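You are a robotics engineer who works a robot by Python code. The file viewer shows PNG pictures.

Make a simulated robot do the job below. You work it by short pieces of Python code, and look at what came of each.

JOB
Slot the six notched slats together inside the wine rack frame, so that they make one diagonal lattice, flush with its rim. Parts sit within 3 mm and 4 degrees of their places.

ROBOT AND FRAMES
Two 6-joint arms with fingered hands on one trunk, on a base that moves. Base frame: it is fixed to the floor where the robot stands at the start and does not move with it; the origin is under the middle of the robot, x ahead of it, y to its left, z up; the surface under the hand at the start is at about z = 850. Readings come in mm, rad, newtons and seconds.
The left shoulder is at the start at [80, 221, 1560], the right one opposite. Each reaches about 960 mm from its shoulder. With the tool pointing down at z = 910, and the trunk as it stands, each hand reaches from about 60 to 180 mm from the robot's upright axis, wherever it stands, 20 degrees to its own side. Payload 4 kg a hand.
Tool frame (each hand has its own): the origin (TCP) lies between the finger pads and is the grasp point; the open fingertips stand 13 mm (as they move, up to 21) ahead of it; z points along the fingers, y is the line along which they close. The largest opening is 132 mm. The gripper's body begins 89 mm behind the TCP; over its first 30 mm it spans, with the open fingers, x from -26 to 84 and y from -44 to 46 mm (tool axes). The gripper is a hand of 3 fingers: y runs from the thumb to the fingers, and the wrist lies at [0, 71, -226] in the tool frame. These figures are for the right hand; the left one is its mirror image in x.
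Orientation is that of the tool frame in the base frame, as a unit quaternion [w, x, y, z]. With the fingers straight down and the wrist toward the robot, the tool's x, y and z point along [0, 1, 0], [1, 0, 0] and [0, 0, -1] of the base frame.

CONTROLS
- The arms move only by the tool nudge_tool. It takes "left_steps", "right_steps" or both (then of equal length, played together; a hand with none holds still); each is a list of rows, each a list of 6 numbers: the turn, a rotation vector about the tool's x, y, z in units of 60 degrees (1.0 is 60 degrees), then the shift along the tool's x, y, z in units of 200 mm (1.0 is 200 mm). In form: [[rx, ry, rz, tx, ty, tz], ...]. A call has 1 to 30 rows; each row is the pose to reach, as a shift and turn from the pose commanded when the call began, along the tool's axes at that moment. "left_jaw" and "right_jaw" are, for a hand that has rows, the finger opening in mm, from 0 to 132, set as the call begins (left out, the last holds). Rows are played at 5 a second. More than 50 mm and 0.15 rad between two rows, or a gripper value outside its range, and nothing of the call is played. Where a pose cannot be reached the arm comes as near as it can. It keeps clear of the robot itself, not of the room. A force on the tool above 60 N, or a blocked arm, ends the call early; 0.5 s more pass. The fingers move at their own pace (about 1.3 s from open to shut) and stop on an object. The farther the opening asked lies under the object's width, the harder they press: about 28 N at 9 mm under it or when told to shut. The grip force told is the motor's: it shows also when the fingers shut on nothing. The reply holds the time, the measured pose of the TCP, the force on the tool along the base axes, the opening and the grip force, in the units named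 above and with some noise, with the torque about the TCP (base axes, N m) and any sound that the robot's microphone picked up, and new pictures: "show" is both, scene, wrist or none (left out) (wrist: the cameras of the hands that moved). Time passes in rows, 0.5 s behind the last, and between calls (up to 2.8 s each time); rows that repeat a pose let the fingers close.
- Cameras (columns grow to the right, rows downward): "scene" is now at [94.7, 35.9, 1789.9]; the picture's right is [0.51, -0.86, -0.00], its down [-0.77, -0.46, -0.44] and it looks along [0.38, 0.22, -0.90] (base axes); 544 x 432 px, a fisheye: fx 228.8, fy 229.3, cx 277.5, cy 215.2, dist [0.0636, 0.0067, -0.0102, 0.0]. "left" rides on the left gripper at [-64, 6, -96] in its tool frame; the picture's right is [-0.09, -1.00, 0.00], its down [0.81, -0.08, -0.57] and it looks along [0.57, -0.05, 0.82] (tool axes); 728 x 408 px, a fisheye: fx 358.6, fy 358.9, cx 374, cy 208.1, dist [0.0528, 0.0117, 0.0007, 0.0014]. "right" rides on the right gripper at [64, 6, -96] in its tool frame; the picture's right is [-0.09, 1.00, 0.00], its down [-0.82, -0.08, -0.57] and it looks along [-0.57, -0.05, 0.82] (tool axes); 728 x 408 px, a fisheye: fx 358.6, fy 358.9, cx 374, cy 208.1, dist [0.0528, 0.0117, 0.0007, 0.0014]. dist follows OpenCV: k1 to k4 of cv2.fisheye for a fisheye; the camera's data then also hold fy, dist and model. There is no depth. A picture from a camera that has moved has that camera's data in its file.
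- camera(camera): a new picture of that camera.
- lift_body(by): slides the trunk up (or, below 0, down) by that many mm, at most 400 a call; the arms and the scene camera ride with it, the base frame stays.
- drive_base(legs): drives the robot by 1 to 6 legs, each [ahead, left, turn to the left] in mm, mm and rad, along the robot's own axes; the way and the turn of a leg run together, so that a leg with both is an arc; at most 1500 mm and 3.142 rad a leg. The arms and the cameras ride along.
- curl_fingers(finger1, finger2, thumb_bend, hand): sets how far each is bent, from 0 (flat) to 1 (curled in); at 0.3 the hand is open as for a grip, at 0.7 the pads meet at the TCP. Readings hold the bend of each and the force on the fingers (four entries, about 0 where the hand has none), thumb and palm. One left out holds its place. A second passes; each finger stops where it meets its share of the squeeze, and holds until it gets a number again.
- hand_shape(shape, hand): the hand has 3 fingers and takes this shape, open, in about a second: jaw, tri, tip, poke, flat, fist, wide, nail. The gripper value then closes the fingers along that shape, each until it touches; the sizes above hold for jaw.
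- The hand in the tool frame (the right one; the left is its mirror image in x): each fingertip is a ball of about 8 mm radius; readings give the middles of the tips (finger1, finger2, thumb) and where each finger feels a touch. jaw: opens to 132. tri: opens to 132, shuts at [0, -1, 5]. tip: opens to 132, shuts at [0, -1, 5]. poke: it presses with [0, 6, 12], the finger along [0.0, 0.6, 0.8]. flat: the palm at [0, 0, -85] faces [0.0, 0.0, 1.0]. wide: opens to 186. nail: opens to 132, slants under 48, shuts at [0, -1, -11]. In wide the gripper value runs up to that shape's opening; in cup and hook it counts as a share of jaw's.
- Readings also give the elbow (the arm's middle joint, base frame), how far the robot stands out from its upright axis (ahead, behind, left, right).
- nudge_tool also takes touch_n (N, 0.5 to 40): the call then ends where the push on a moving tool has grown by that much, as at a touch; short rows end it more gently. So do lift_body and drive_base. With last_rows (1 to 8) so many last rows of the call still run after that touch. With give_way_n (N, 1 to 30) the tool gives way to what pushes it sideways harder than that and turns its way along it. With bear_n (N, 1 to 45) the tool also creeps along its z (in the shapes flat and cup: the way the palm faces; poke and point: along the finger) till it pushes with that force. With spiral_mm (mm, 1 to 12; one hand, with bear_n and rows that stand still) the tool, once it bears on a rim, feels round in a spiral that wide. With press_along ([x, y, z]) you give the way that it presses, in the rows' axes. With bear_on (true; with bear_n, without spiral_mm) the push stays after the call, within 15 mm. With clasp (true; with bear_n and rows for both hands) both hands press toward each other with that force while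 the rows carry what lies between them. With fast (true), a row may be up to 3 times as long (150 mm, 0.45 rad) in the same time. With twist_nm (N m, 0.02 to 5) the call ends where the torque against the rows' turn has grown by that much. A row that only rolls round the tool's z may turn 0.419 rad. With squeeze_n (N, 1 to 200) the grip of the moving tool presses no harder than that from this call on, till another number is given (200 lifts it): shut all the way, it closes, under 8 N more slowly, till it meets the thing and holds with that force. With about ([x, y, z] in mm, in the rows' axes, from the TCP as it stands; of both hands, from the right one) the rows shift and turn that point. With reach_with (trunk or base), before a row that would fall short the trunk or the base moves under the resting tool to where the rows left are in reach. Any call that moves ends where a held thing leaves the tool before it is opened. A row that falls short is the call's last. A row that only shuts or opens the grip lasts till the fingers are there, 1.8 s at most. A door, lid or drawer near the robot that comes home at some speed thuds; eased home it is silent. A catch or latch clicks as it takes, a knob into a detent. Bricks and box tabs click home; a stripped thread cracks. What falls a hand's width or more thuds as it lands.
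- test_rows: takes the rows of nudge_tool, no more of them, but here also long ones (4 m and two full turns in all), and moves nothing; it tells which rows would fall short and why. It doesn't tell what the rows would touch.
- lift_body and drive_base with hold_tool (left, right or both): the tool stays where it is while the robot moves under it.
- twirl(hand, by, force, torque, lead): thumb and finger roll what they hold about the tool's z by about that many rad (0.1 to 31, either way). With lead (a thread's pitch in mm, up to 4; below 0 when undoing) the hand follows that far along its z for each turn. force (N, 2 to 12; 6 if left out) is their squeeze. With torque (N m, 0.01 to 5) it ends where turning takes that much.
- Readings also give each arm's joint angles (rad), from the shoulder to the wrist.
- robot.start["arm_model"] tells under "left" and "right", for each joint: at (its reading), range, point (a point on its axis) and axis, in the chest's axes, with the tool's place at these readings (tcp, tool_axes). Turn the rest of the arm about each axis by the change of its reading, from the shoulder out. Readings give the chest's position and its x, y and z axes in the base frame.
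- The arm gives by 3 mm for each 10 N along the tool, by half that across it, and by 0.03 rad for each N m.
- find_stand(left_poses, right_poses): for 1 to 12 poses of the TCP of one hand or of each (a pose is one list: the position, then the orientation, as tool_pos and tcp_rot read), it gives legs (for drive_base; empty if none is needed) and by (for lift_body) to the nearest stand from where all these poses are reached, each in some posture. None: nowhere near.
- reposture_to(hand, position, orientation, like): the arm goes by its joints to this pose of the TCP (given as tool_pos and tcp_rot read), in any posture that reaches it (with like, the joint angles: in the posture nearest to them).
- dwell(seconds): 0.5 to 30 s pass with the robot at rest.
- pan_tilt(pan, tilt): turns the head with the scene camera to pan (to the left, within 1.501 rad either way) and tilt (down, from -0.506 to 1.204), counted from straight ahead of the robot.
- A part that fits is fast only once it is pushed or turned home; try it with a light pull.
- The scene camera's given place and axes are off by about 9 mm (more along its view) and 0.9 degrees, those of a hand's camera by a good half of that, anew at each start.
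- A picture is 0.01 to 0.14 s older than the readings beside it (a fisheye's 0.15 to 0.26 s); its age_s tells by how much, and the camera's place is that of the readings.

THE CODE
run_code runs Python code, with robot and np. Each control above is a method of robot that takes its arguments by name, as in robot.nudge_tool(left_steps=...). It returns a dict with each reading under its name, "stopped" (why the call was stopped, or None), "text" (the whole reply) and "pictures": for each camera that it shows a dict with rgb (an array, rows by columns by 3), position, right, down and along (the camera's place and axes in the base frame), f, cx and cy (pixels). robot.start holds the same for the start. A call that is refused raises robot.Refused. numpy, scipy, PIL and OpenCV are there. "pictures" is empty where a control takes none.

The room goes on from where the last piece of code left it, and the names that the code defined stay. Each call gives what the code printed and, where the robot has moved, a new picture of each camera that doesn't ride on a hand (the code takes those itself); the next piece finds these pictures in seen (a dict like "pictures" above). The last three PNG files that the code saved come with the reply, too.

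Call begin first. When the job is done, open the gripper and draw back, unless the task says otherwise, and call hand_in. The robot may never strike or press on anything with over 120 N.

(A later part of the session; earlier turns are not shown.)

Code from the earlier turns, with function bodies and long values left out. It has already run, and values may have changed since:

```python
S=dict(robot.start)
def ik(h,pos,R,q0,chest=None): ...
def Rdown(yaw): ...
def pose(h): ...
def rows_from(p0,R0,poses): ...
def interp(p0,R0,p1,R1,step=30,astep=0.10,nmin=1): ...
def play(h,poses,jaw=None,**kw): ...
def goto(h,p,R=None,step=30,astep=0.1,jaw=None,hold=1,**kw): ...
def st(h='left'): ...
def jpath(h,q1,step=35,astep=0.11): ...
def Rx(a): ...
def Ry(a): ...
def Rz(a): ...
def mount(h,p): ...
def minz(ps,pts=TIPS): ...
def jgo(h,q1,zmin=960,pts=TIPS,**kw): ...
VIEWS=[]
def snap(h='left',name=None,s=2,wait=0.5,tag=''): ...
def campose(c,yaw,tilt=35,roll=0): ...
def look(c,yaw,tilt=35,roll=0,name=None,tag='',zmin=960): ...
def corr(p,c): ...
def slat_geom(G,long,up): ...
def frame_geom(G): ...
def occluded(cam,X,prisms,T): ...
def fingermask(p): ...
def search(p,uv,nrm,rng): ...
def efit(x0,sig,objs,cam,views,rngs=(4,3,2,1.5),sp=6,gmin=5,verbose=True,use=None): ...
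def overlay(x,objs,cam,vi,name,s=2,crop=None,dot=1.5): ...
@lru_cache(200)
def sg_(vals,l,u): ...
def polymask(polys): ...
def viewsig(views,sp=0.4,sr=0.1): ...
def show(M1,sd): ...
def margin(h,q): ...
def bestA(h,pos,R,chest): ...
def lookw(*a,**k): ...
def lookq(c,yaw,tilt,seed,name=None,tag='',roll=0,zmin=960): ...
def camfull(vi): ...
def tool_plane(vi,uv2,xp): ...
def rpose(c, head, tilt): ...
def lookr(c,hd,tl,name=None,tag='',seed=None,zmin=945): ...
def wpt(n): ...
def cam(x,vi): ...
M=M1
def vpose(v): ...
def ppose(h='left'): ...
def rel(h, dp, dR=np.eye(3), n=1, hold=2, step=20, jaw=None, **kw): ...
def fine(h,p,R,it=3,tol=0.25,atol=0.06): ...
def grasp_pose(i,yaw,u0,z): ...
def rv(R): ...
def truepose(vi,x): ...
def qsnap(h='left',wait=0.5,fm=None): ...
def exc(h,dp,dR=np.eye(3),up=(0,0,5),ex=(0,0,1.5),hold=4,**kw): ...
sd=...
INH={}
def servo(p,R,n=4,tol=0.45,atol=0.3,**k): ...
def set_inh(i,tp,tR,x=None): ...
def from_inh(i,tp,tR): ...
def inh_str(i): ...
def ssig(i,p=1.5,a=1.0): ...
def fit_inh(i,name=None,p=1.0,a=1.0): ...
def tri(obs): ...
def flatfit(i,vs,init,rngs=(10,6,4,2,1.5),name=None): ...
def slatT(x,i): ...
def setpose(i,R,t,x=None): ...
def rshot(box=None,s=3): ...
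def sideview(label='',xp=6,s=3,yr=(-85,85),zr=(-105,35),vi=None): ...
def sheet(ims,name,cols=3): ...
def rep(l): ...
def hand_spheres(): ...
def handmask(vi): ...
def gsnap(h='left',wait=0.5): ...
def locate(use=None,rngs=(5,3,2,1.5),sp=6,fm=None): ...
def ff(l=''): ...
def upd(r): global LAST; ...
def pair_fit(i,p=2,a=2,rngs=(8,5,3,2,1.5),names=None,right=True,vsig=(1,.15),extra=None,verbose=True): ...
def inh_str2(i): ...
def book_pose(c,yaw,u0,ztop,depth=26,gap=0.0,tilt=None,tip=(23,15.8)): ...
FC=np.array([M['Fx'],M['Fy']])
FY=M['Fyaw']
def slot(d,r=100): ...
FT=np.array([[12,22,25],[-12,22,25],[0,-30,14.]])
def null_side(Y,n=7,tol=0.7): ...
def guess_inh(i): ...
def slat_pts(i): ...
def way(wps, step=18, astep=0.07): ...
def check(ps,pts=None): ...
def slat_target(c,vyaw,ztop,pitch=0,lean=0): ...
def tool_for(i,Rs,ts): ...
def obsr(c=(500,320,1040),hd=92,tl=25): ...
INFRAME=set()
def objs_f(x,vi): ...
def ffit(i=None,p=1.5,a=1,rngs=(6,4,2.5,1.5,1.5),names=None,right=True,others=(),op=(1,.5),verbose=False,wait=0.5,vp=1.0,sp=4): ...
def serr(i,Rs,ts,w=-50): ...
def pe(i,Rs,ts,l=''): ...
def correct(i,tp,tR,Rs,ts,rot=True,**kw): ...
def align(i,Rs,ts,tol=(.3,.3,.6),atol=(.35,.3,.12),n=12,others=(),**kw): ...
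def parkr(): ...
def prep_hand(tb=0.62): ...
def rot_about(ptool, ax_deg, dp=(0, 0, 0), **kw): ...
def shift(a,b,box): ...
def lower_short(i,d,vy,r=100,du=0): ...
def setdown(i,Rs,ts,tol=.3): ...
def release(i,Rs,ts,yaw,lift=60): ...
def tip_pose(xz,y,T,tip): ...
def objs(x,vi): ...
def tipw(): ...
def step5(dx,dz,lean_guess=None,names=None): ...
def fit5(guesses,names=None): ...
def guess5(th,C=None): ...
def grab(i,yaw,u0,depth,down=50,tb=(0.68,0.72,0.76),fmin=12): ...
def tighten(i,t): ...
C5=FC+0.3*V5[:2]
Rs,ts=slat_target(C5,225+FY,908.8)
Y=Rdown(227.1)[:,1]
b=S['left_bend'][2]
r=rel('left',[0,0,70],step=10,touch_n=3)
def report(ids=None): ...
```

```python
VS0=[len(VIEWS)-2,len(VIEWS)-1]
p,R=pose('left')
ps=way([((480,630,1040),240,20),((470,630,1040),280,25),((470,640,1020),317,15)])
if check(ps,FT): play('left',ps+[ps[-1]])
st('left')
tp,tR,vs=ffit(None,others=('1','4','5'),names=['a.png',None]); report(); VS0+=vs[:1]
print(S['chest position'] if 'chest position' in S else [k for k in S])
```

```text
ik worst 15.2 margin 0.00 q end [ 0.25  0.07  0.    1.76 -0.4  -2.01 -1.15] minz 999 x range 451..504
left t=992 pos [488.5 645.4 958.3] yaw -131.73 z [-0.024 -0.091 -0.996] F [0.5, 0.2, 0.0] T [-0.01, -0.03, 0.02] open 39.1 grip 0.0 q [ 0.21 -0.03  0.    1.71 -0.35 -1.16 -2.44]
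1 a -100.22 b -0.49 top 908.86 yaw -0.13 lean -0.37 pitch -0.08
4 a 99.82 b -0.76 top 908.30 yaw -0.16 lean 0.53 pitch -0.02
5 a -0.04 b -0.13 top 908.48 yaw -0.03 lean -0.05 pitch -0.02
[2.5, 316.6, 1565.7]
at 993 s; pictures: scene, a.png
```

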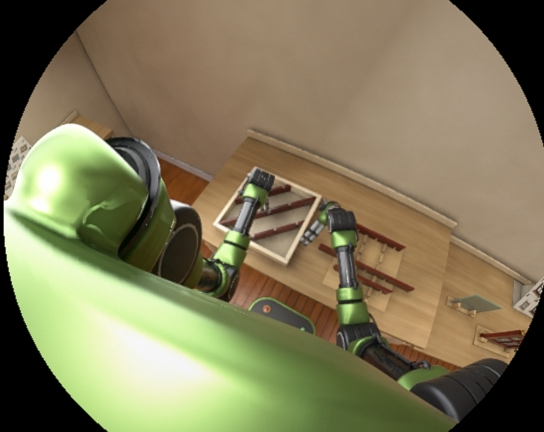

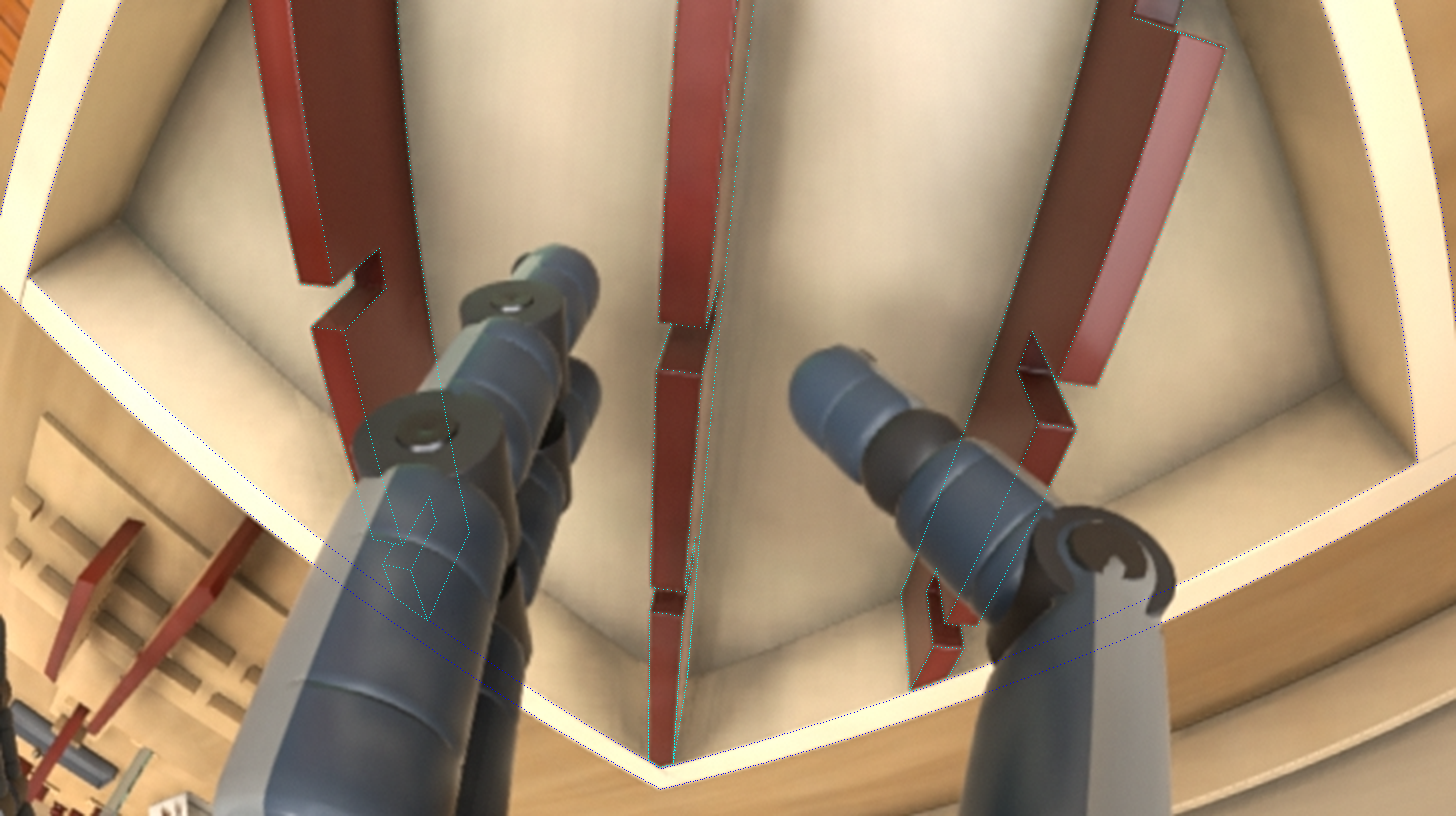

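```python
print(S['trunk travel left (down, up)'],S['robot x, y, heading'],S['stands out'])
def bestik(p,R,chest):
    best=None
    for q7 in (-2.5,-1.0,0.8,2.5):
        for q5 in (-0.4,0.4):
            q,e=ik('left',p,R,[0.2,0,0,1.7,q5,-1.3,q7],chest)
            if e<1:
                m=margin('left',q)
                if best is None or m>best[0]: best=(m,q)
    return best
for yaw in (317.1,137.1):
  for ch in ([2.5,316,1566],[2.5,400,1566],[2.5,500,1566],[2.5,316,1450],[2.5,450,1450]):
    out=[]
    for c in (slot(137),FC,slot(317)):
        for z in (888,950):
            R=Rdown(yaw)@Rx(-5); p=np.r_[c,z]-Rdown(yaw)[:,1]*21
            b=bestik(p,R,ch); out.append('  -- ' if b is None else '%5.2f'%b[0])
    print(yaw,ch,' '.join(out),None if b is None else np.round(b[1],2))
```

```text
[-819.0, 21.0] [0.8, 312.5, -0.001] [622.0, 290.0, 403.0, 319.0]
317.1 [2.5, 316, 1566]  0.26  0.11  0.20  0.03  0.23  0.03 [-0.01  0.37  0.    1.16 -0.43 -1.97 -0.82]
317.1 [2.5, 400, 1566]  0.15   --   0.11   --   0.19   --  None
317.1 [2.5, 500, 1566]  0.04   --   0.06   --   0.23   --  None
317.1 [2.5, 316, 1450]   --    --    --    --    --    --  None
317.1 [2.5, 450, 1450]   --    --    --    --    --    --  None
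137.1 [2.5, 316, 1566]  0.71  0.55  0.85  0.69  0.88  0.77 [ 0.08  0.24  0.    1.35  0.47 -1.19  2.23]
137.1 [2.5, 400, 1566]  0.82  0.67  0.82  0.72  0.69  0.60 [-0.1   0.25  0.    1.34  0.4  -1.11  2.4 ]
137.1 [2.5, 500, 1566]  0.72  0.64  0.55  0.48  0.47  0.39 [-0.3   0.31  0.    1.26  0.29 -1.02  2.61]
137.1 [2.5, 316, 1450]  0.42  0.27  0.55  0.40  0.68  0.52 [ 0.08  0.27  0.    1.65  0.44 -1.49  2.38]
137.1 [2.5, 450, 1450]  0.60  0.43  0.54  0.47  0.44  0.38 [-0.2   0.29  0.    1.62  0.31 -1.38  2.62]
at 993 s; pictures: none, as the robot has not moved
```

```python
for yaw in (317.1,):
  for ch in ([2.5,316,1586],[2.5,250,1586],[2.5,200,1586],[-60,316,1586],[-60,250,1586]):
    out=[]
    for c in (slot(137),FC,slot(317)):
        for z in (888,950):
            R=Rdown(yaw)@Rx(-5); p=np.r_[c,z]-Rdown(yaw)[:,1]*21
            b=bestik(p,R,ch); out.append('  -- ' if b is None else '%5.2f'%b[0])
    print(yaw,ch,' '.join(out),None if b is None else np.round(b[1],2))
for i in '236':
  c=np.array([M[i+'x'],M[i+'y']])
  for yaw in (2.1,182.1):
    for ch in ([2.5,316,1586],[2.5,200,1586],[2.5,316,1460],[2.5,200,1400],[2.5,-100,1586],[2.5,-100,1450]):
        out=[]
        for z in (893,960):
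            R=Rdown(yaw)@Rx(-8); p=np.r_[c,z]-Rdown(yaw)[:,1]*18
            b=bestik(p,R,ch); out.append('  -- ' if b is None else '%5.2f'%b[0])
        print(i,yaw,ch,' '.join(out),None if b is None else np.round(b[1],2))
```

```text
317.1 [2.5, 316, 1586]  0.32  0.15  0.26  0.08  0.31  0.09 [-0.01  0.39  0.    1.08 -0.42 -1.92 -0.79]
317.1 [2.5, 250, 1586]  0.41  0.25  0.34  0.16  0.37  0.15 [ 0.12  0.4   0.    1.06 -0.47 -1.85 -0.91]
317.1 [2.5, 200, 1586]  0.48  0.32  0.41  0.23  0.44  0.21 [ 0.22  0.43  0.    1.02 -0.5  -1.79 -0.99]
317.1 [-60, 316, 1586]  0.33  0.16  0.35  0.14   --   0.25 [-0.01  0.65  0.    0.65 -0.41 -1.76 -0.72]
317.1 [-60, 250, 1586]  0.43  0.25  0.44  0.22   --   0.31 [ 0.11  0.67  0.    0.61 -0.45 -1.69 -0.82]
2 2.1 [2.5, 316, 1586]  0.31  0.23 [-0.86  0.52  0.    0.9   0.44 -1.78  0.91]
2 2.1 [2.5, 200, 1586]  0.24  0.03 [-0.7   0.25  0.    1.32  0.4  -1.97  0.81]
2 2.1 [2.5, 316, 1460]  0.05   --  None
2 2.1 [2.5, 200, 1400]   --    --  None
2 2.1 [2.5, -100, 1586]  0.02   --  None
2 2.1 [2.5, -100, 1450]   --    --  None
2 182.1 [2.5, 316, 1586]  0.65  0.83 [-0.92  0.43  0.    1.05 -0.49 -1.18 -2.07]
2 182.1 [2.5, 200, 1586]  0.83  0.73 [-0.76  0.16  0.    1.43 -0.41 -1.21 -2.27]
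2 182.1 [2.5, 316, 1460]  0.66  0.49 [-0.92  0.42  0.    1.43 -0.45 -1.51 -2.24]
2 182.1 [2.5, 200, 1400]  0.48  0.31 [-0.76  0.25  0.    1.87 -0.39 -1.7  -2.48]
2 182.1 [2.5, -100, 1586]   --    --  None
2 182.1 [2.5, -100, 1450]   --    --  None
3 2.1 [2.5, 316, 1586]   --   0.32 [-0.78  0.7   0.    0.59  0.4  -1.68  0.79]
3 2.1 [2.5, 200, 1586]  0.30  0.06 [-0.62  0.38  0.    1.13  0.36 -1.94  0.72]
3 2.1 [2.5, 316, 1460]  0.10   --  None
3 2.1 [2.5, 200, 1400]   --    --  None
3 2.1 [2.5, -100, 1586]  0.04   --  None
3 2.1 [2.5, -100, 1450]   --    --  None
3 182.1 [2.5, 316, 1586]   --   0.81 [-0.84  0.56  0.    0.84 -0.48 -1.07 -2.1 ]
3 182.1 [2.5, 200, 1586]  0.77  0.66 [-0.68  0.28  0.    1.27 -0.39 -1.14 -2.34]
3 182.1 [2.5, 316, 1460]  0.75  0.58 [-0.84  0.52  0.    1.27 -0.42 -1.43 -2.28]
3 182.1 [2.5, 200, 1400]  0.53  0.38 [-0.68  0.35  0.    1.73 -0.35 -1.63 -2.53]
3 182.1 [2.5, -100, 1586]   --    --  None
3 182.1 [2.5, -100, 1450]   --    --  None
6 2.1 [2.5, 316, 1586]   --    --  None
6 2.1 [2.5, 200, 1586]   --    --  None
6 2.1 [2.5, 316, 1460]   --    --  None
6 2.1 [2.5, 200, 1400]  0.03   --  None
6 2.1 [2.5, -100, 1586]   --   0.12 [ 0.01  0.65  0.    0.67  0.02 -1.89  0.03]
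6 2.1 [2.5, -100, 1450]   --    --  None
6 182.1 [2.5, 316, 1586]   --    --  None
6 182.1 [2.5, 200, 1586]   --    --  None
6 182.1 [2.5, 316, 1460]   --    --  None
6 182.1 [2.5, 200, 1400]  0.45  0.40 [-0.5   0.72  0.    1.11 -0.28 -1.34 -2.61]
6 182.1 [2.5, -100, 1586]   --    --  None
6 182.1 [2.5, -100, 1450]   --    --  None
at 993 s; pictures: none, as the robot has not moved
```

```python
rel('left',[0,0,40]); upd(robot.lift_body(by=20)); print(S['chest position'])
ps=way([((480,630,1030),240,20),((470,630,1030),280,30),((470,640,1000),317,25)])
if check(ps,FT): play('left',ps+[ps[-1]])
st('left'); st('right')
for j in '145': M[j+'lean']=0; M[j+'pitch']=0
tp,tR,vs=ffit(None,others=('1','4','5'),names=['a.png','b.png'],vp=2,rngs=(10,6,4,2.5,1.5,1.5)); report(); VS0+=vs
```

```text
[2.2, 315.4, 1585.5]
ik worst 0.0 margin 0.14 q end [ 0.33  0.02  0.    1.72 -0.24 -1.86 -1.14] minz 975 x range 454..503
left t=1000 pos [471.1 642.3 999.5] yaw -43.04 z [ 0.313 -0.29  -0.905] F [0.5, 0.7, 0.5] T [-0.02, 0.01, 0.03] open 39.1 grip 0.1 q [ 0.33  0.01  0.    1.74 -0.24 -1.86 -1.14]
right t=1000 pos [ 505.8  418.5 1004.5] yaw -177.42 z [-0.019  0.405 -0.914] F [0.5, -0.3, 0.1] T [-0.03, 0.01, 0.03] open 186.2 grip 0.0 q [-0.57  0.11  0.    1.56 -0.07 -0.87 -2.44]
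1 a -100.33 b -0.22 top 908.86 yaw -0.07 lean -0.33 pitch 0.00
4 a 99.59 b -0.48 top 908.30 yaw -0.01 lean -0.02 pitch 0.00
5 a -0.05 b 0.02 top 908.48 yaw -0.05 lean 0.18 pitch 0.00
at 1001 s; pictures: scene, a.png, b.png
```

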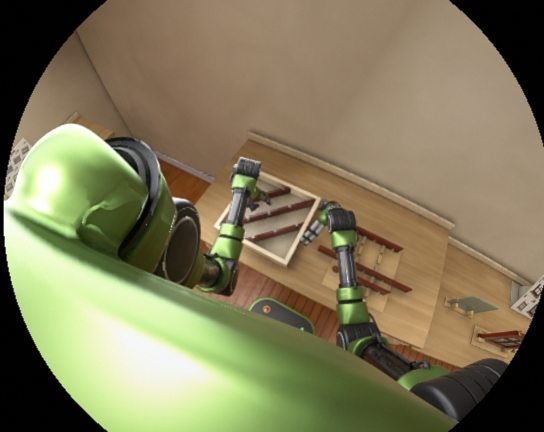

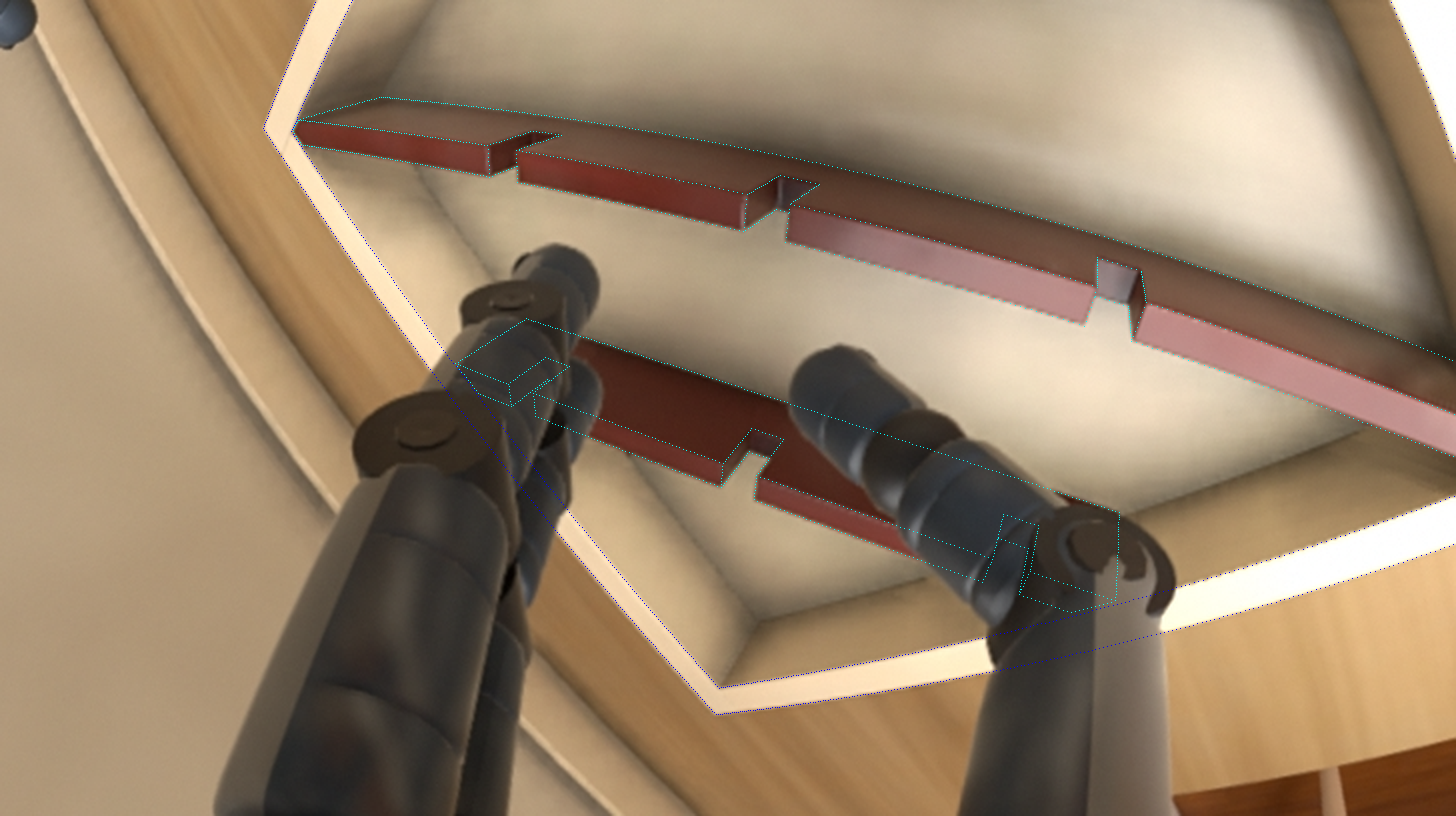

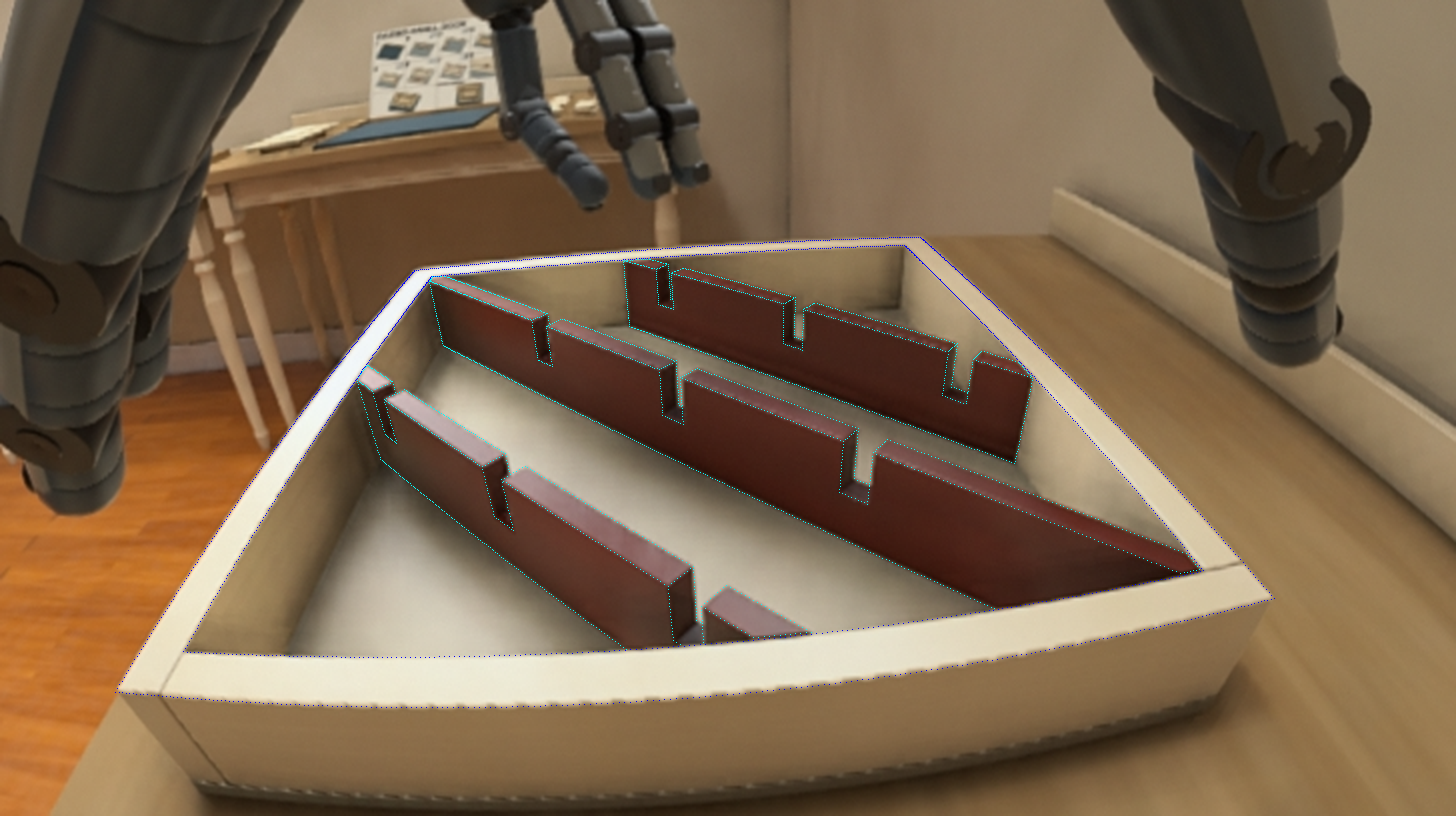

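```python
A_=Rz(47.11)[:,0]; B_=Rz(137.11)[:,0]; FC3=np.r_[FC,0]
for a,b,z,t in ((-60,40,1000,30),(-60,-40,985,30),(-20,-60,1000,30),(-60,90,990,25)):
    ps=way([(FC3+A_*a+B_*b+[0,0,z],317,t)])
    if check(ps,FT):
        play('left',ps+[ps[-1]]); vi=gsnap(wait=.8); VS0.append(vi)
def jointfit(vs,ids,extra={},rngs=(8,5,3,2,1.5,1.5),zs=.01):
    sig=viewsig(vs,2,.2)
    for j in ids: sig.update({j+'x':1,j+'y':1,j+'yaw':.5})
    sig.update(extra)
    Mx,sd,data=efit(M,sig,objs_f,cam,vs,rngs=rngs,sp=4,verbose=False)
    for k in sig: M[k]=Mx[k]
    return sd
for j in '145': M[j+'lean']=0; M[j+'pitch']=0
sd=jointfit(VS0,'145',{'1z':.5,'4z':.5,'5z':.5}); report(); print({k:round(v,3) for k,v in sd.items() if k[0]!='v'})
overlay(M,objs_f,cam,VS0[-1],'a.png'); overlay(M,objs_f,cam,VS0[-3],'b.png')
```

```text
ik worst 0.0 margin 0.15 q end [ 0.32 -0.15  0.    1.89 -0.16 -1.82 -1.11] minz 973 x range 411..490
ik worst 0.0 margin 0.18 q end [ 0.13 -0.03  0.    1.72 -0.14 -1.81 -0.91] minz 958 x range 422..515
Traceback (most recent call last):
  File "code104", line 4, in <module>
    if check(ps,FT):
       ~~~~~^^^^^^^
  File "code53", line 19, in check
    print('ik worst %.1f margin %.2f'%(worst,mm),'q end',np.round(q,2),'' if pts is None else 'minz %.0f'%minz(ps[3:],pts),'' if pts is None else 'x range %.0f..%.0f'%(min((p+pts@R.T)[:,0].min() for p,R in ps),max((p+pts@R.T)[:,0].max() for p,R in ps)))
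                                                                                                          ~~~~^^^^^^^^^^^^
  File "code6", line 3, in minz
    def minz(ps,pts=TIPS): return min((p+pts@R.T)[:,2].min() for p,R in ps)
                                  ~~~^^^^^^^^^^^^^^^^^^^^^^^^^^^^^^^^^^^^^^
ValueError: min() iterable argument is empty
at 1006 s; pictures: scene
```

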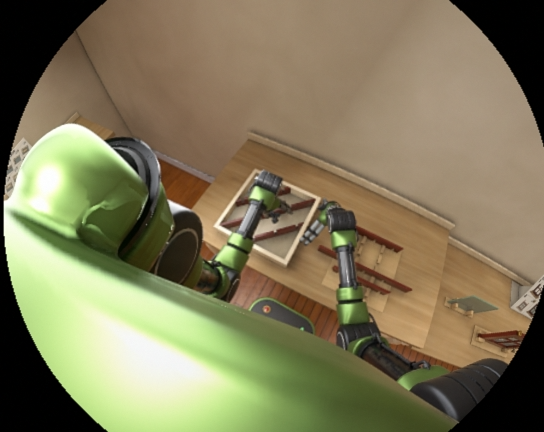

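```python
def check(ps,pts=None):
    q=np.array(S['left_joint angles'],float); worst=0; mm=9
    for p,R in ps:
        q,e=ik('left',p,R,q); worst=max(worst,e); mm=min(mm,margin('left',q))
    print('ik worst %.1f margin %.2f'%(worst,mm),'q end',np.round(q,2),'' if pts is None else 'minz %.0f'%minz(ps[3:] or ps,pts),'' if pts is None else 'x range %.0f..%.0f'%(min((p+pts@R.T)[:,0].min() for p,R in ps),max((p+pts@R.T)[:,0].max() for p,R in ps)))
    return worst<1 and mm>0.02
for a,b,z,t in ((-20,-70,1000,30),(-70,70,990,28),(-100,10,1010,32)):
    ps=way([(FC3+A_*a+B_*b+[0,0,z],317,t)])
    if check(ps,FT):
        play('left',ps+[ps[-1]]); vi=gsnap(wait=.8); VS0.append(vi)
def jointfit(vs,ids,extra={},rngs=(8,5,3,2,1.5,1.5),zs=.01):
    sig=viewsig(vs,2,.2)
    for j in ids: sig.update({j+'x':1,j+'y':1,j+'yaw':.5})
    sig.update(extra)
    Mx,sd,data=efit(M,sig,objs_f,cam,vs,rngs=rngs,sp=4,verbose=False)
    for k in sig: M[k]=Mx[k]
    return sd
for j in '145': M[j+'lean']=0; M[j+'pitch']=0
sd=jointfit(VS0,'145',{'1z':.5,'4z':.5,'5z':.5}); report(); print({k:round(v,3) for k,v in sd.items() if k[0]!='v'})
overlay(M,objs_f,cam,VS0[-1],'a.png'); overlay(M,objs_f,cam,VS0[-2],'b.png')
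```

```text
ik worst 0.0 margin 0.18 q end [ 0.14  0.11  0.    1.61 -0.14 -1.83 -0.92] minz 963 x range 487..564
ik worst 0.0 margin 0.17 q end [ 0.37 -0.2   0.    1.92 -0.19 -1.8  -1.16] minz 964 x range 382..548
ik worst 0.0 margin 0.17 q end [ 0.2  -0.2   0.    1.96 -0.12 -1.84 -0.97] minz 982 x range 388..451
1 a -100.54 b -0.32 top 908.78 yaw -0.12 lean 0.00 pitch 0.00
4 a 99.23 b -0.18 top 908.52 yaw -0.02 lean 0.00 pitch 0.00
5 a -0.31 b 0.02 top 908.66 yaw -0.00 lean 0.00 pitch 0.00
{'1x': np.float64(0.072), '1y': np.float64(0.083), '1yaw': np.float64(0.026), '4x': np.float64(0.099), '4y': np.float64(0.079), '4yaw': np.float64(0.035), '5x': np.float64(0.081), '5y': np.float64(0.082), '5yaw': np.float64(0.02), '1z': np.float64(0.077), '4z': np.float64(0.091), '5z': np.float64(0.074)}
at 1013 s; pictures: scene, a.png, b.png
```

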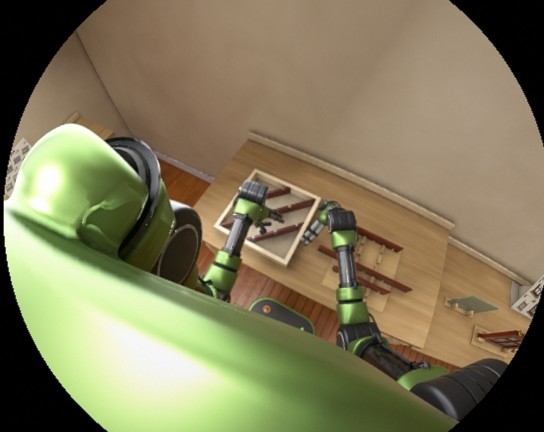

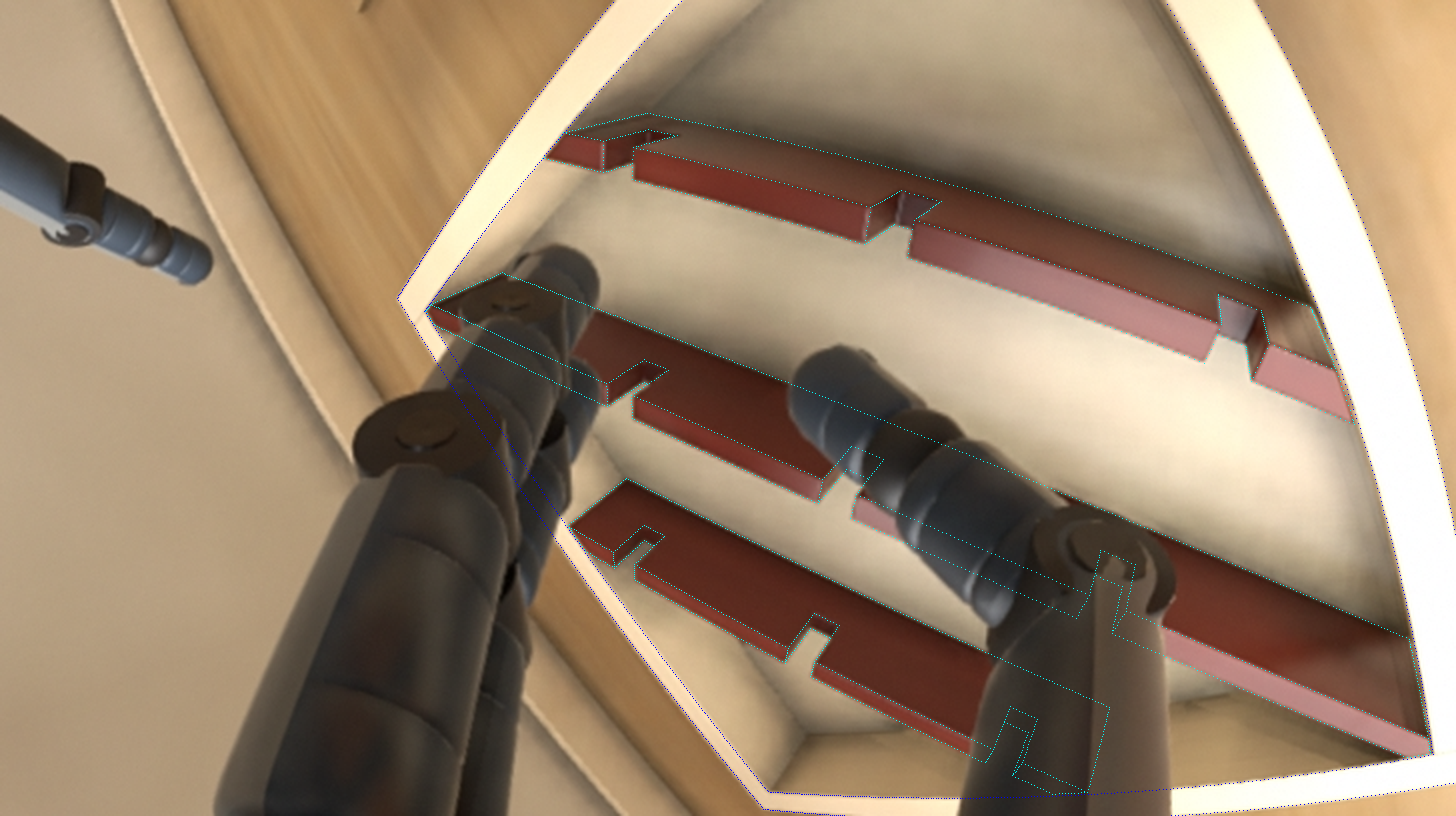

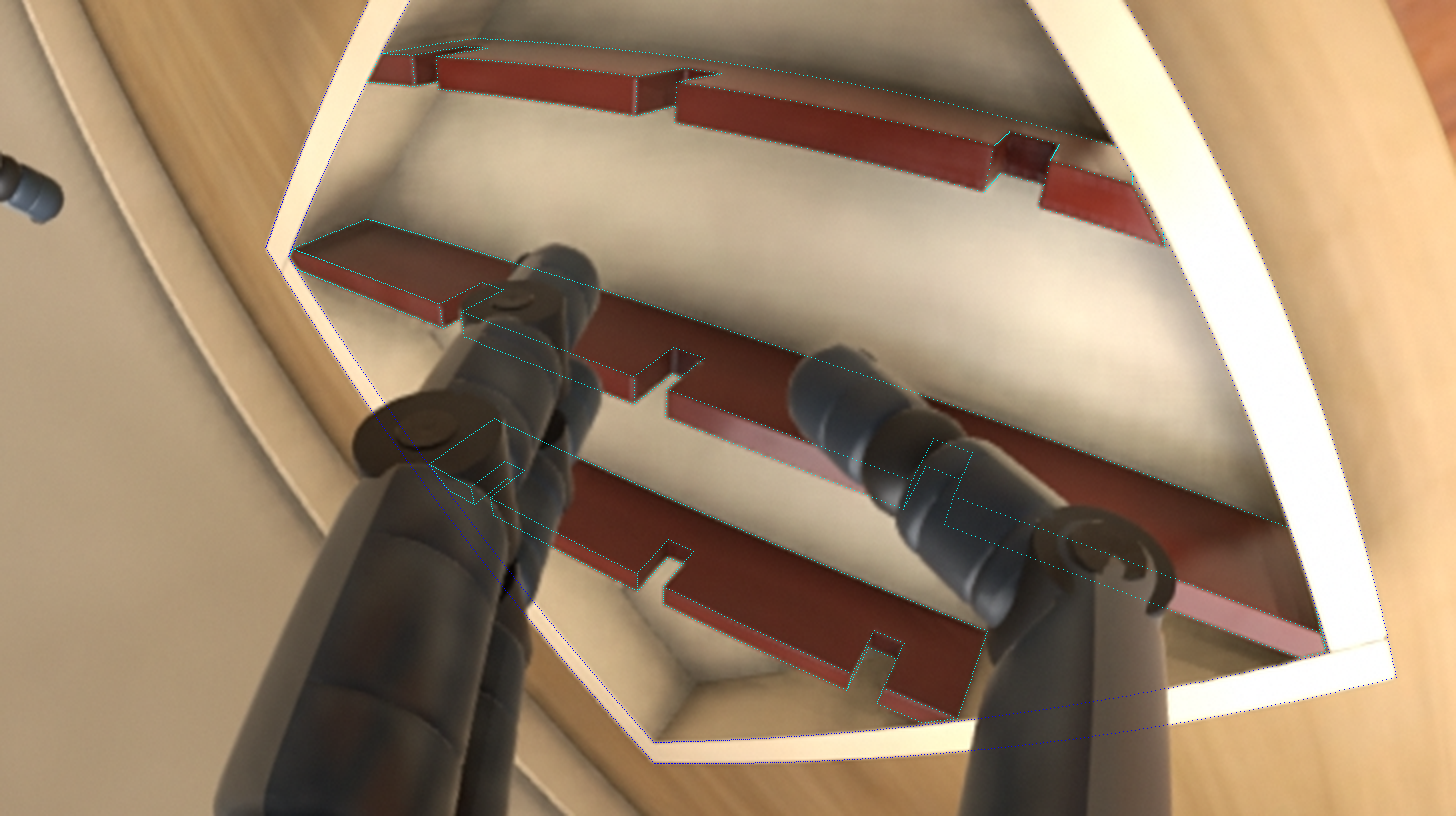

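```python
M145={k:M[k] for k in M if k[0] in '145'}
parkr(); st('right')
prep_hand(0.62)
f=np.array(S['left_fingertips']); TIP=(f[:2,1].mean(),f[:2,2].mean()); print(TIP)
c2=np.array([M['2x'],M['2y']])
gp,gR=book_pose(c2,2.1,-38,907,depth=26.5,gap=4,tilt=10.5,tip=TIP); print(gp)
ps=way([((430,480,1010),335,32),((410,250,1000),362,28),(gp+[0,0,75],362.1,18),(gp+[0,0,50],362.1,10.5)])
check(ps,FT)
```

```text
right t=1019 pos [ 495.9 -135.  1198.4] yaw 108.01 z [ 0.557  0.181 -0.811] F [0.6, 0.5, -0.3] T [0.01, -0.01, 0.0] open 186.2 grip 0.1 q [ 0.65  0.    0.    2.21  0.   -1.31 -2.3 ]
[[-12.7, 23.6, 15.9], [12.1, 22.4, 16.0], [0.0, 19.9, 3.6]] [[-11.5, 14.3, 14.5], [11.5, 11.7, 14.6], [0.6, -21.7, 4.9]]
[[-11.8, 25.1, 17.5], [11.6, 22.8, 15.6], [0.2, 21.8, 1.5]] [[-11.3, 7.2, 13.8], [11.7, 14.5, 15.6], [-0.2, -22.1, 3.9]]
[[-12.7, 27.0, 15.8], [12.4, 25.6, 15.6], [0.3, 24.3, 0.0]] [[-11.8, 15.9, 15.1], [11.4, 13.9, 14.7], [0.6, -21.8, 3.9]]
[[-12.0, 22.7, 15.7], [11.4, 24.2, 16.0], [0.2, 20.5, 2.4]] [[-11.9, 16.2, 15.1], [11.4, 10.8, 15.3], [0.9, -22.8, 4.1]]
[[-12.1, 25.1, 16.0], [12.5, 25.3, 17.0], [0.2, 23.4, 1.4]] [[-12.2, 15.0, 15.4], [11.8, 14.4, 15.6], [-0.1, -22.2, 3.7]]
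(np.float64(14.7), np.float64(15.5))
[420.763  78.478 893.062]
ik worst 0.0 margin 0.09 q end [-0.89  0.75  0.    0.45  0.41 -1.53  0.84] minz 922 x range 390..464
at 1043 s; pictures: scene
```

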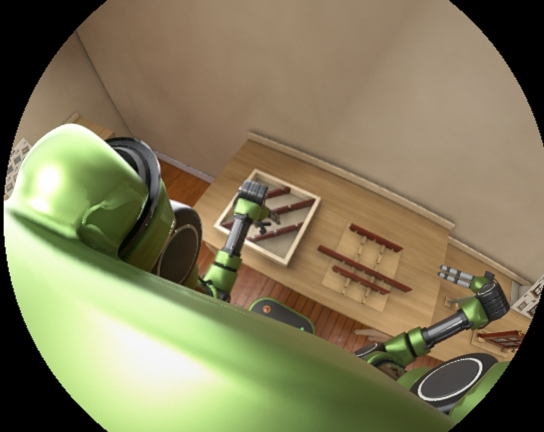

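```python
for cy in (316,270):
  for cz in (1586,1560,1540,1520,1500):
    out=[]
    for dz,t in ((-3,10.5),(0,6),(50,10.5),(70,6)):
        b=bestik(gp+[0,0,dz],Rdown(2.1)@Rx(-t),[2.5,cy,cz]); out.append('  -- ' if b is None else '%5.2f'%b[0])
    print(cy,cz,out)
```

```text
316 1586 ['  -- ', '  -- ', ' 0.40', ' 0.39']
316 1560 ['  -- ', '  -- ', ' 0.34', ' 0.26']
316 1540 [' 0.25', '  -- ', ' 0.26', ' 0.18']
316 1520 [' 0.40', ' 0.34', ' 0.20', ' 0.12']
316 1500 [' 0.31', ' 0.30', ' 0.13', ' 0.06']
270 1586 [' 0.22', '  -- ', ' 0.31', ' 0.22']
270 1560 [' 0.42', ' 0.42', ' 0.21', ' 0.13']
270 1540 [' 0.33', ' 0.31', ' 0.15', ' 0.07']
270 1520 [' 0.26', ' 0.23', ' 0.09', ' 0.01']
270 1500 [' 0.19', ' 0.16', ' 0.04', '  -- ']
at 1043 s; pictures: none, as the robot has not moved
```

```python
ps=way([((430,480,1010),335,32),((410,250,1000),362,28),(gp+[0,0,75],362.1,18)])
if check(ps,FT): play('left',ps+[ps[-1]])
st('left')
r=upd(robot.lift_body(by=-65,hold_tool='left')); print(r['stopped'],S['chest position']); st('left'); st('right')
goto('left',gp+[0,0,50],gR,step=10,hold=2); st('left')
```

```text
ik worst 0.0 margin 0.09 q end [-0.93  0.58  0.    0.84  0.32 -1.64  0.95] minz 945 x range 390..464
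left t=1050 pos [419.4  80.2 968.6] yaw 2.47 z [ 0.313  0.012 -0.95 ] F [-1.0, -0.2, 0.6] T [-0.02, -0.02, -0.04] open 25.5 grip 0.0 q [-0.94  0.55  0.    0.9   0.31 -1.66  0.97]
None [2.6, 313.5, 1522.2]
left t=1052 pos [419.9  80.2 968.1] yaw 2.47 z [ 0.313  0.012 -0.95 ] F [-0.1, -0.3, 0.4] T [-0.03, 0.0, 0.01] open 25.5 grip 0.0 q [-0.93  0.52  0.    1.13  0.33 -1.86  1.04]
right t=1052 pos [ 495.7 -136.1 1134.7] yaw 108.01 z [ 0.557  0.181 -0.811] F [0.0, 0.0, 0.1] T [0.01, 0.02, -0.01] open 186.2 grip 0.1 q [ 0.65 -0.    0.    2.21  0.   -1.3  -2.3 ]
left t=1054 pos [420.2  78.7 944.5] yaw 1.94 z [ 0.177  0.009 -0.984] F [-0.9, -1.0, 0.2] T [0.0, -0.02, 0.0] open 25.5 grip 0.0 q [-0.89  0.61  0.    0.9   0.42 -1.82  0.97]
at 1054 s; pictures: scene
```

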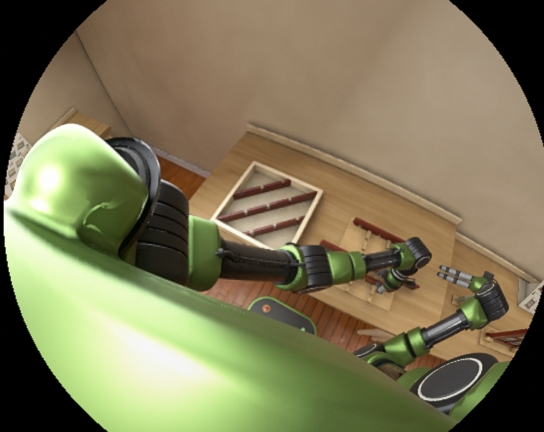

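```python
pt,Rt,vi,Mx=locate(rngs=(10,6,4,2.5,1.5)); print(pt-(gp+[0,0,50]),rv(gR@Rt.T))
overlay(Mx,objs,cam,vi,'a.png')
```

```text
[ 0.498 -0.464  0.853] [-0.119 -0.303  0.199]
at 1054 s; pictures: scene, a.png
```

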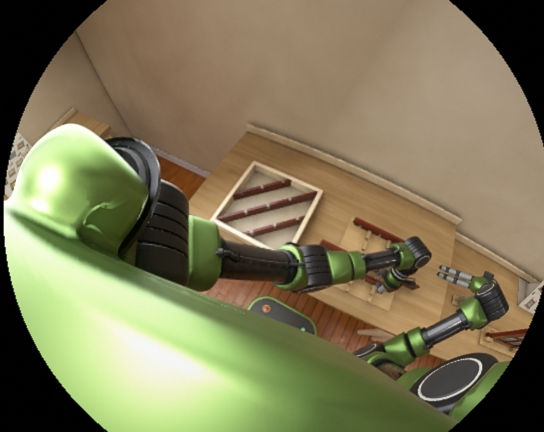

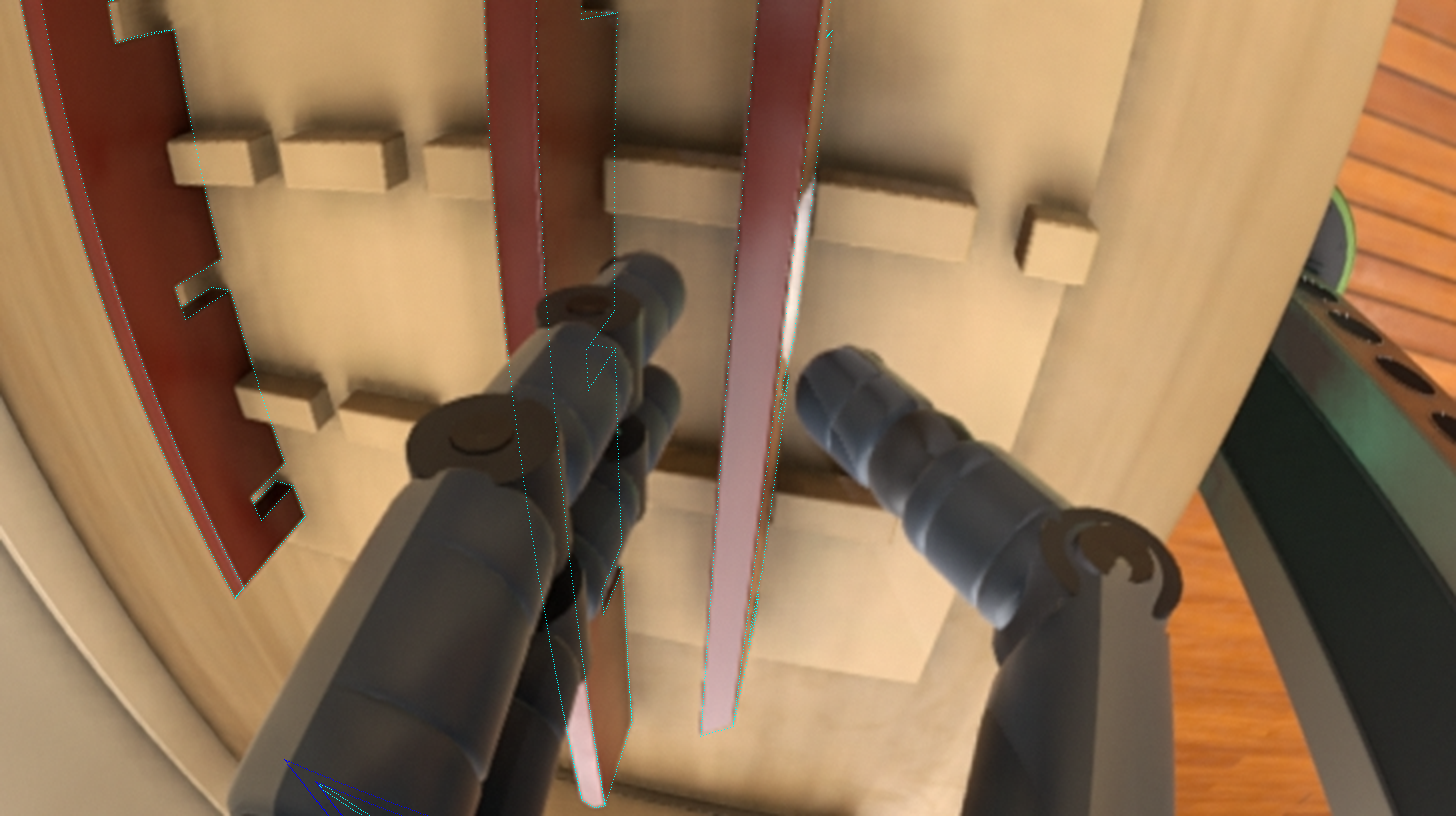

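```python
servo(gp+[0,0,50],gR,tol=.6,atol=.5)
ok=grab('2',2.1,-38,26.5,down=50); print(ok); st('left')
```

```text
servo [-0.16  1.   -0.56] [-0.1  -0.27  0.22]
servo [-0.69 -0.7  -0.91] [-0.12 -0.32  0.2 ]
servo [0.51 0.58 0.23] [-0.14 -0.33  0.18]
down F [0.09, 0.01, 0.24] fing [0.0, 0.0, 0.0, 0.0, 0.0, 0.1] tips [[-12.2, 15.0, 15.4], [11.8, 14.4, 15.6], [-0.1, -22.2, 3.7]] bend [0.61, 0.6, 0.63] touch None
0.68 F [0.56, 0.2, 0.07] fing [0.3, 0.3, 0.0, 0.0, 0.1, 0.0] tips [[-12.2, 15.0, 15.4], [11.8, 14.4, 15.6], [-0.4, -12.6, 3.5]] bend [0.61, 0.6, 0.68] touch [[-11.8, 7.7, 15.3], [10.8, 7.2, 15.1], None]
nulled F [0.75, 0.1, 0.07] fing [0.3, 0.2, 0.0, 0.0, 0.0, 0.1] tips [[-12.2, 15.0, 15.4], [11.8, 14.4, 15.6], [-0.4, -12.6, 3.5]] bend [0.61, 0.6, 0.68] touch [None, [11.2, 8.2, 14.9], None]
0.72 F [-2.08, 0.12, -0.17] fing [2.1, 3.1, 0.0, 0.0, 8.1, 0.0] tips [[-12.7, 19.3, 16.3], [12.0, 21.0, 15.6], [0.8, -4.6, 2.1]] bend [0.58, 0.58, 0.73] touch [[-12.1, 16.8, -8.6], [10.9, 16.8, -9.1], [0.3, 2.2, 3.7]]
side -0.88 side 0.03 nulled F [-0.08, -0.24, -0.2] fing [2.7, 3.4, 0.0, 0.0, 6.4, 0.1] tips [[-11.6, 19.3, 16.2], [12.0, 21.0, 15.6], [0.4, -4.1, 1.8]] bend [0.58, 0.58, 0.73] touch [[-12.2, 17.4, -9.9], [11.1, 17.9, -8.9], [-0.6, 2.6, 3.1]]
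0.76 F [-3.39, -0.69, -0.02] fing [5.1, 6.1, 0.0, 0.0, 14.3, 0.0] tips [[-11.7, 21.3, 16.1], [10.8, 23.1, 15.6], [0.1, -0.3, -1.9]] bend [0.57, 0.56, 0.77] touch [[-11.7, 20.4, -9.9], [11.0, 19.8, -10.5], [0.0, 6.1, 1.1]]
side -2.34 side -0.45 nulled F [-0.99, -0.17, -0.43] fing [5.7, 6.4, 0.0, 0.0, 13.0, 0.1] tips [[-11.6, 23.9, 16.0], [11.6, 23.9, 16.5], [-0.4, 0.5, -1.8]] bend [0.56, 0.55, 0.77] touch [[-11.8, 20.6, -9.1], [10.7, 20.6, -9.0], [0.4, 7.0, 0.1]]
n 411 median|r| 0.26 frac>1: 0.06
2 {'2x': '418.57±0.27', '2y': '116.81±0.39', '2z': '905.80±0.67', '2yaw': '1.96±0.10', '2lean': '1.78±0.18', '2pitch': '-0.67±0.41'} inhand t=[ 38.29  14.   -11.94] rot=[ 8.37 -0.75 -0.19]
True
left t=1076 pos [406.5  77.7 893.5] yaw 1.85 z [ 0.173  0.01  -0.985] F [-1.1, -1.4, 0.1] T [0.01, 0.07, 0.02] open 15.9 grip 12.5 q [-0.91  0.64  0.    0.7   0.42 -1.66  0.91]
at 1076 s; pictures: scene, a.png
```

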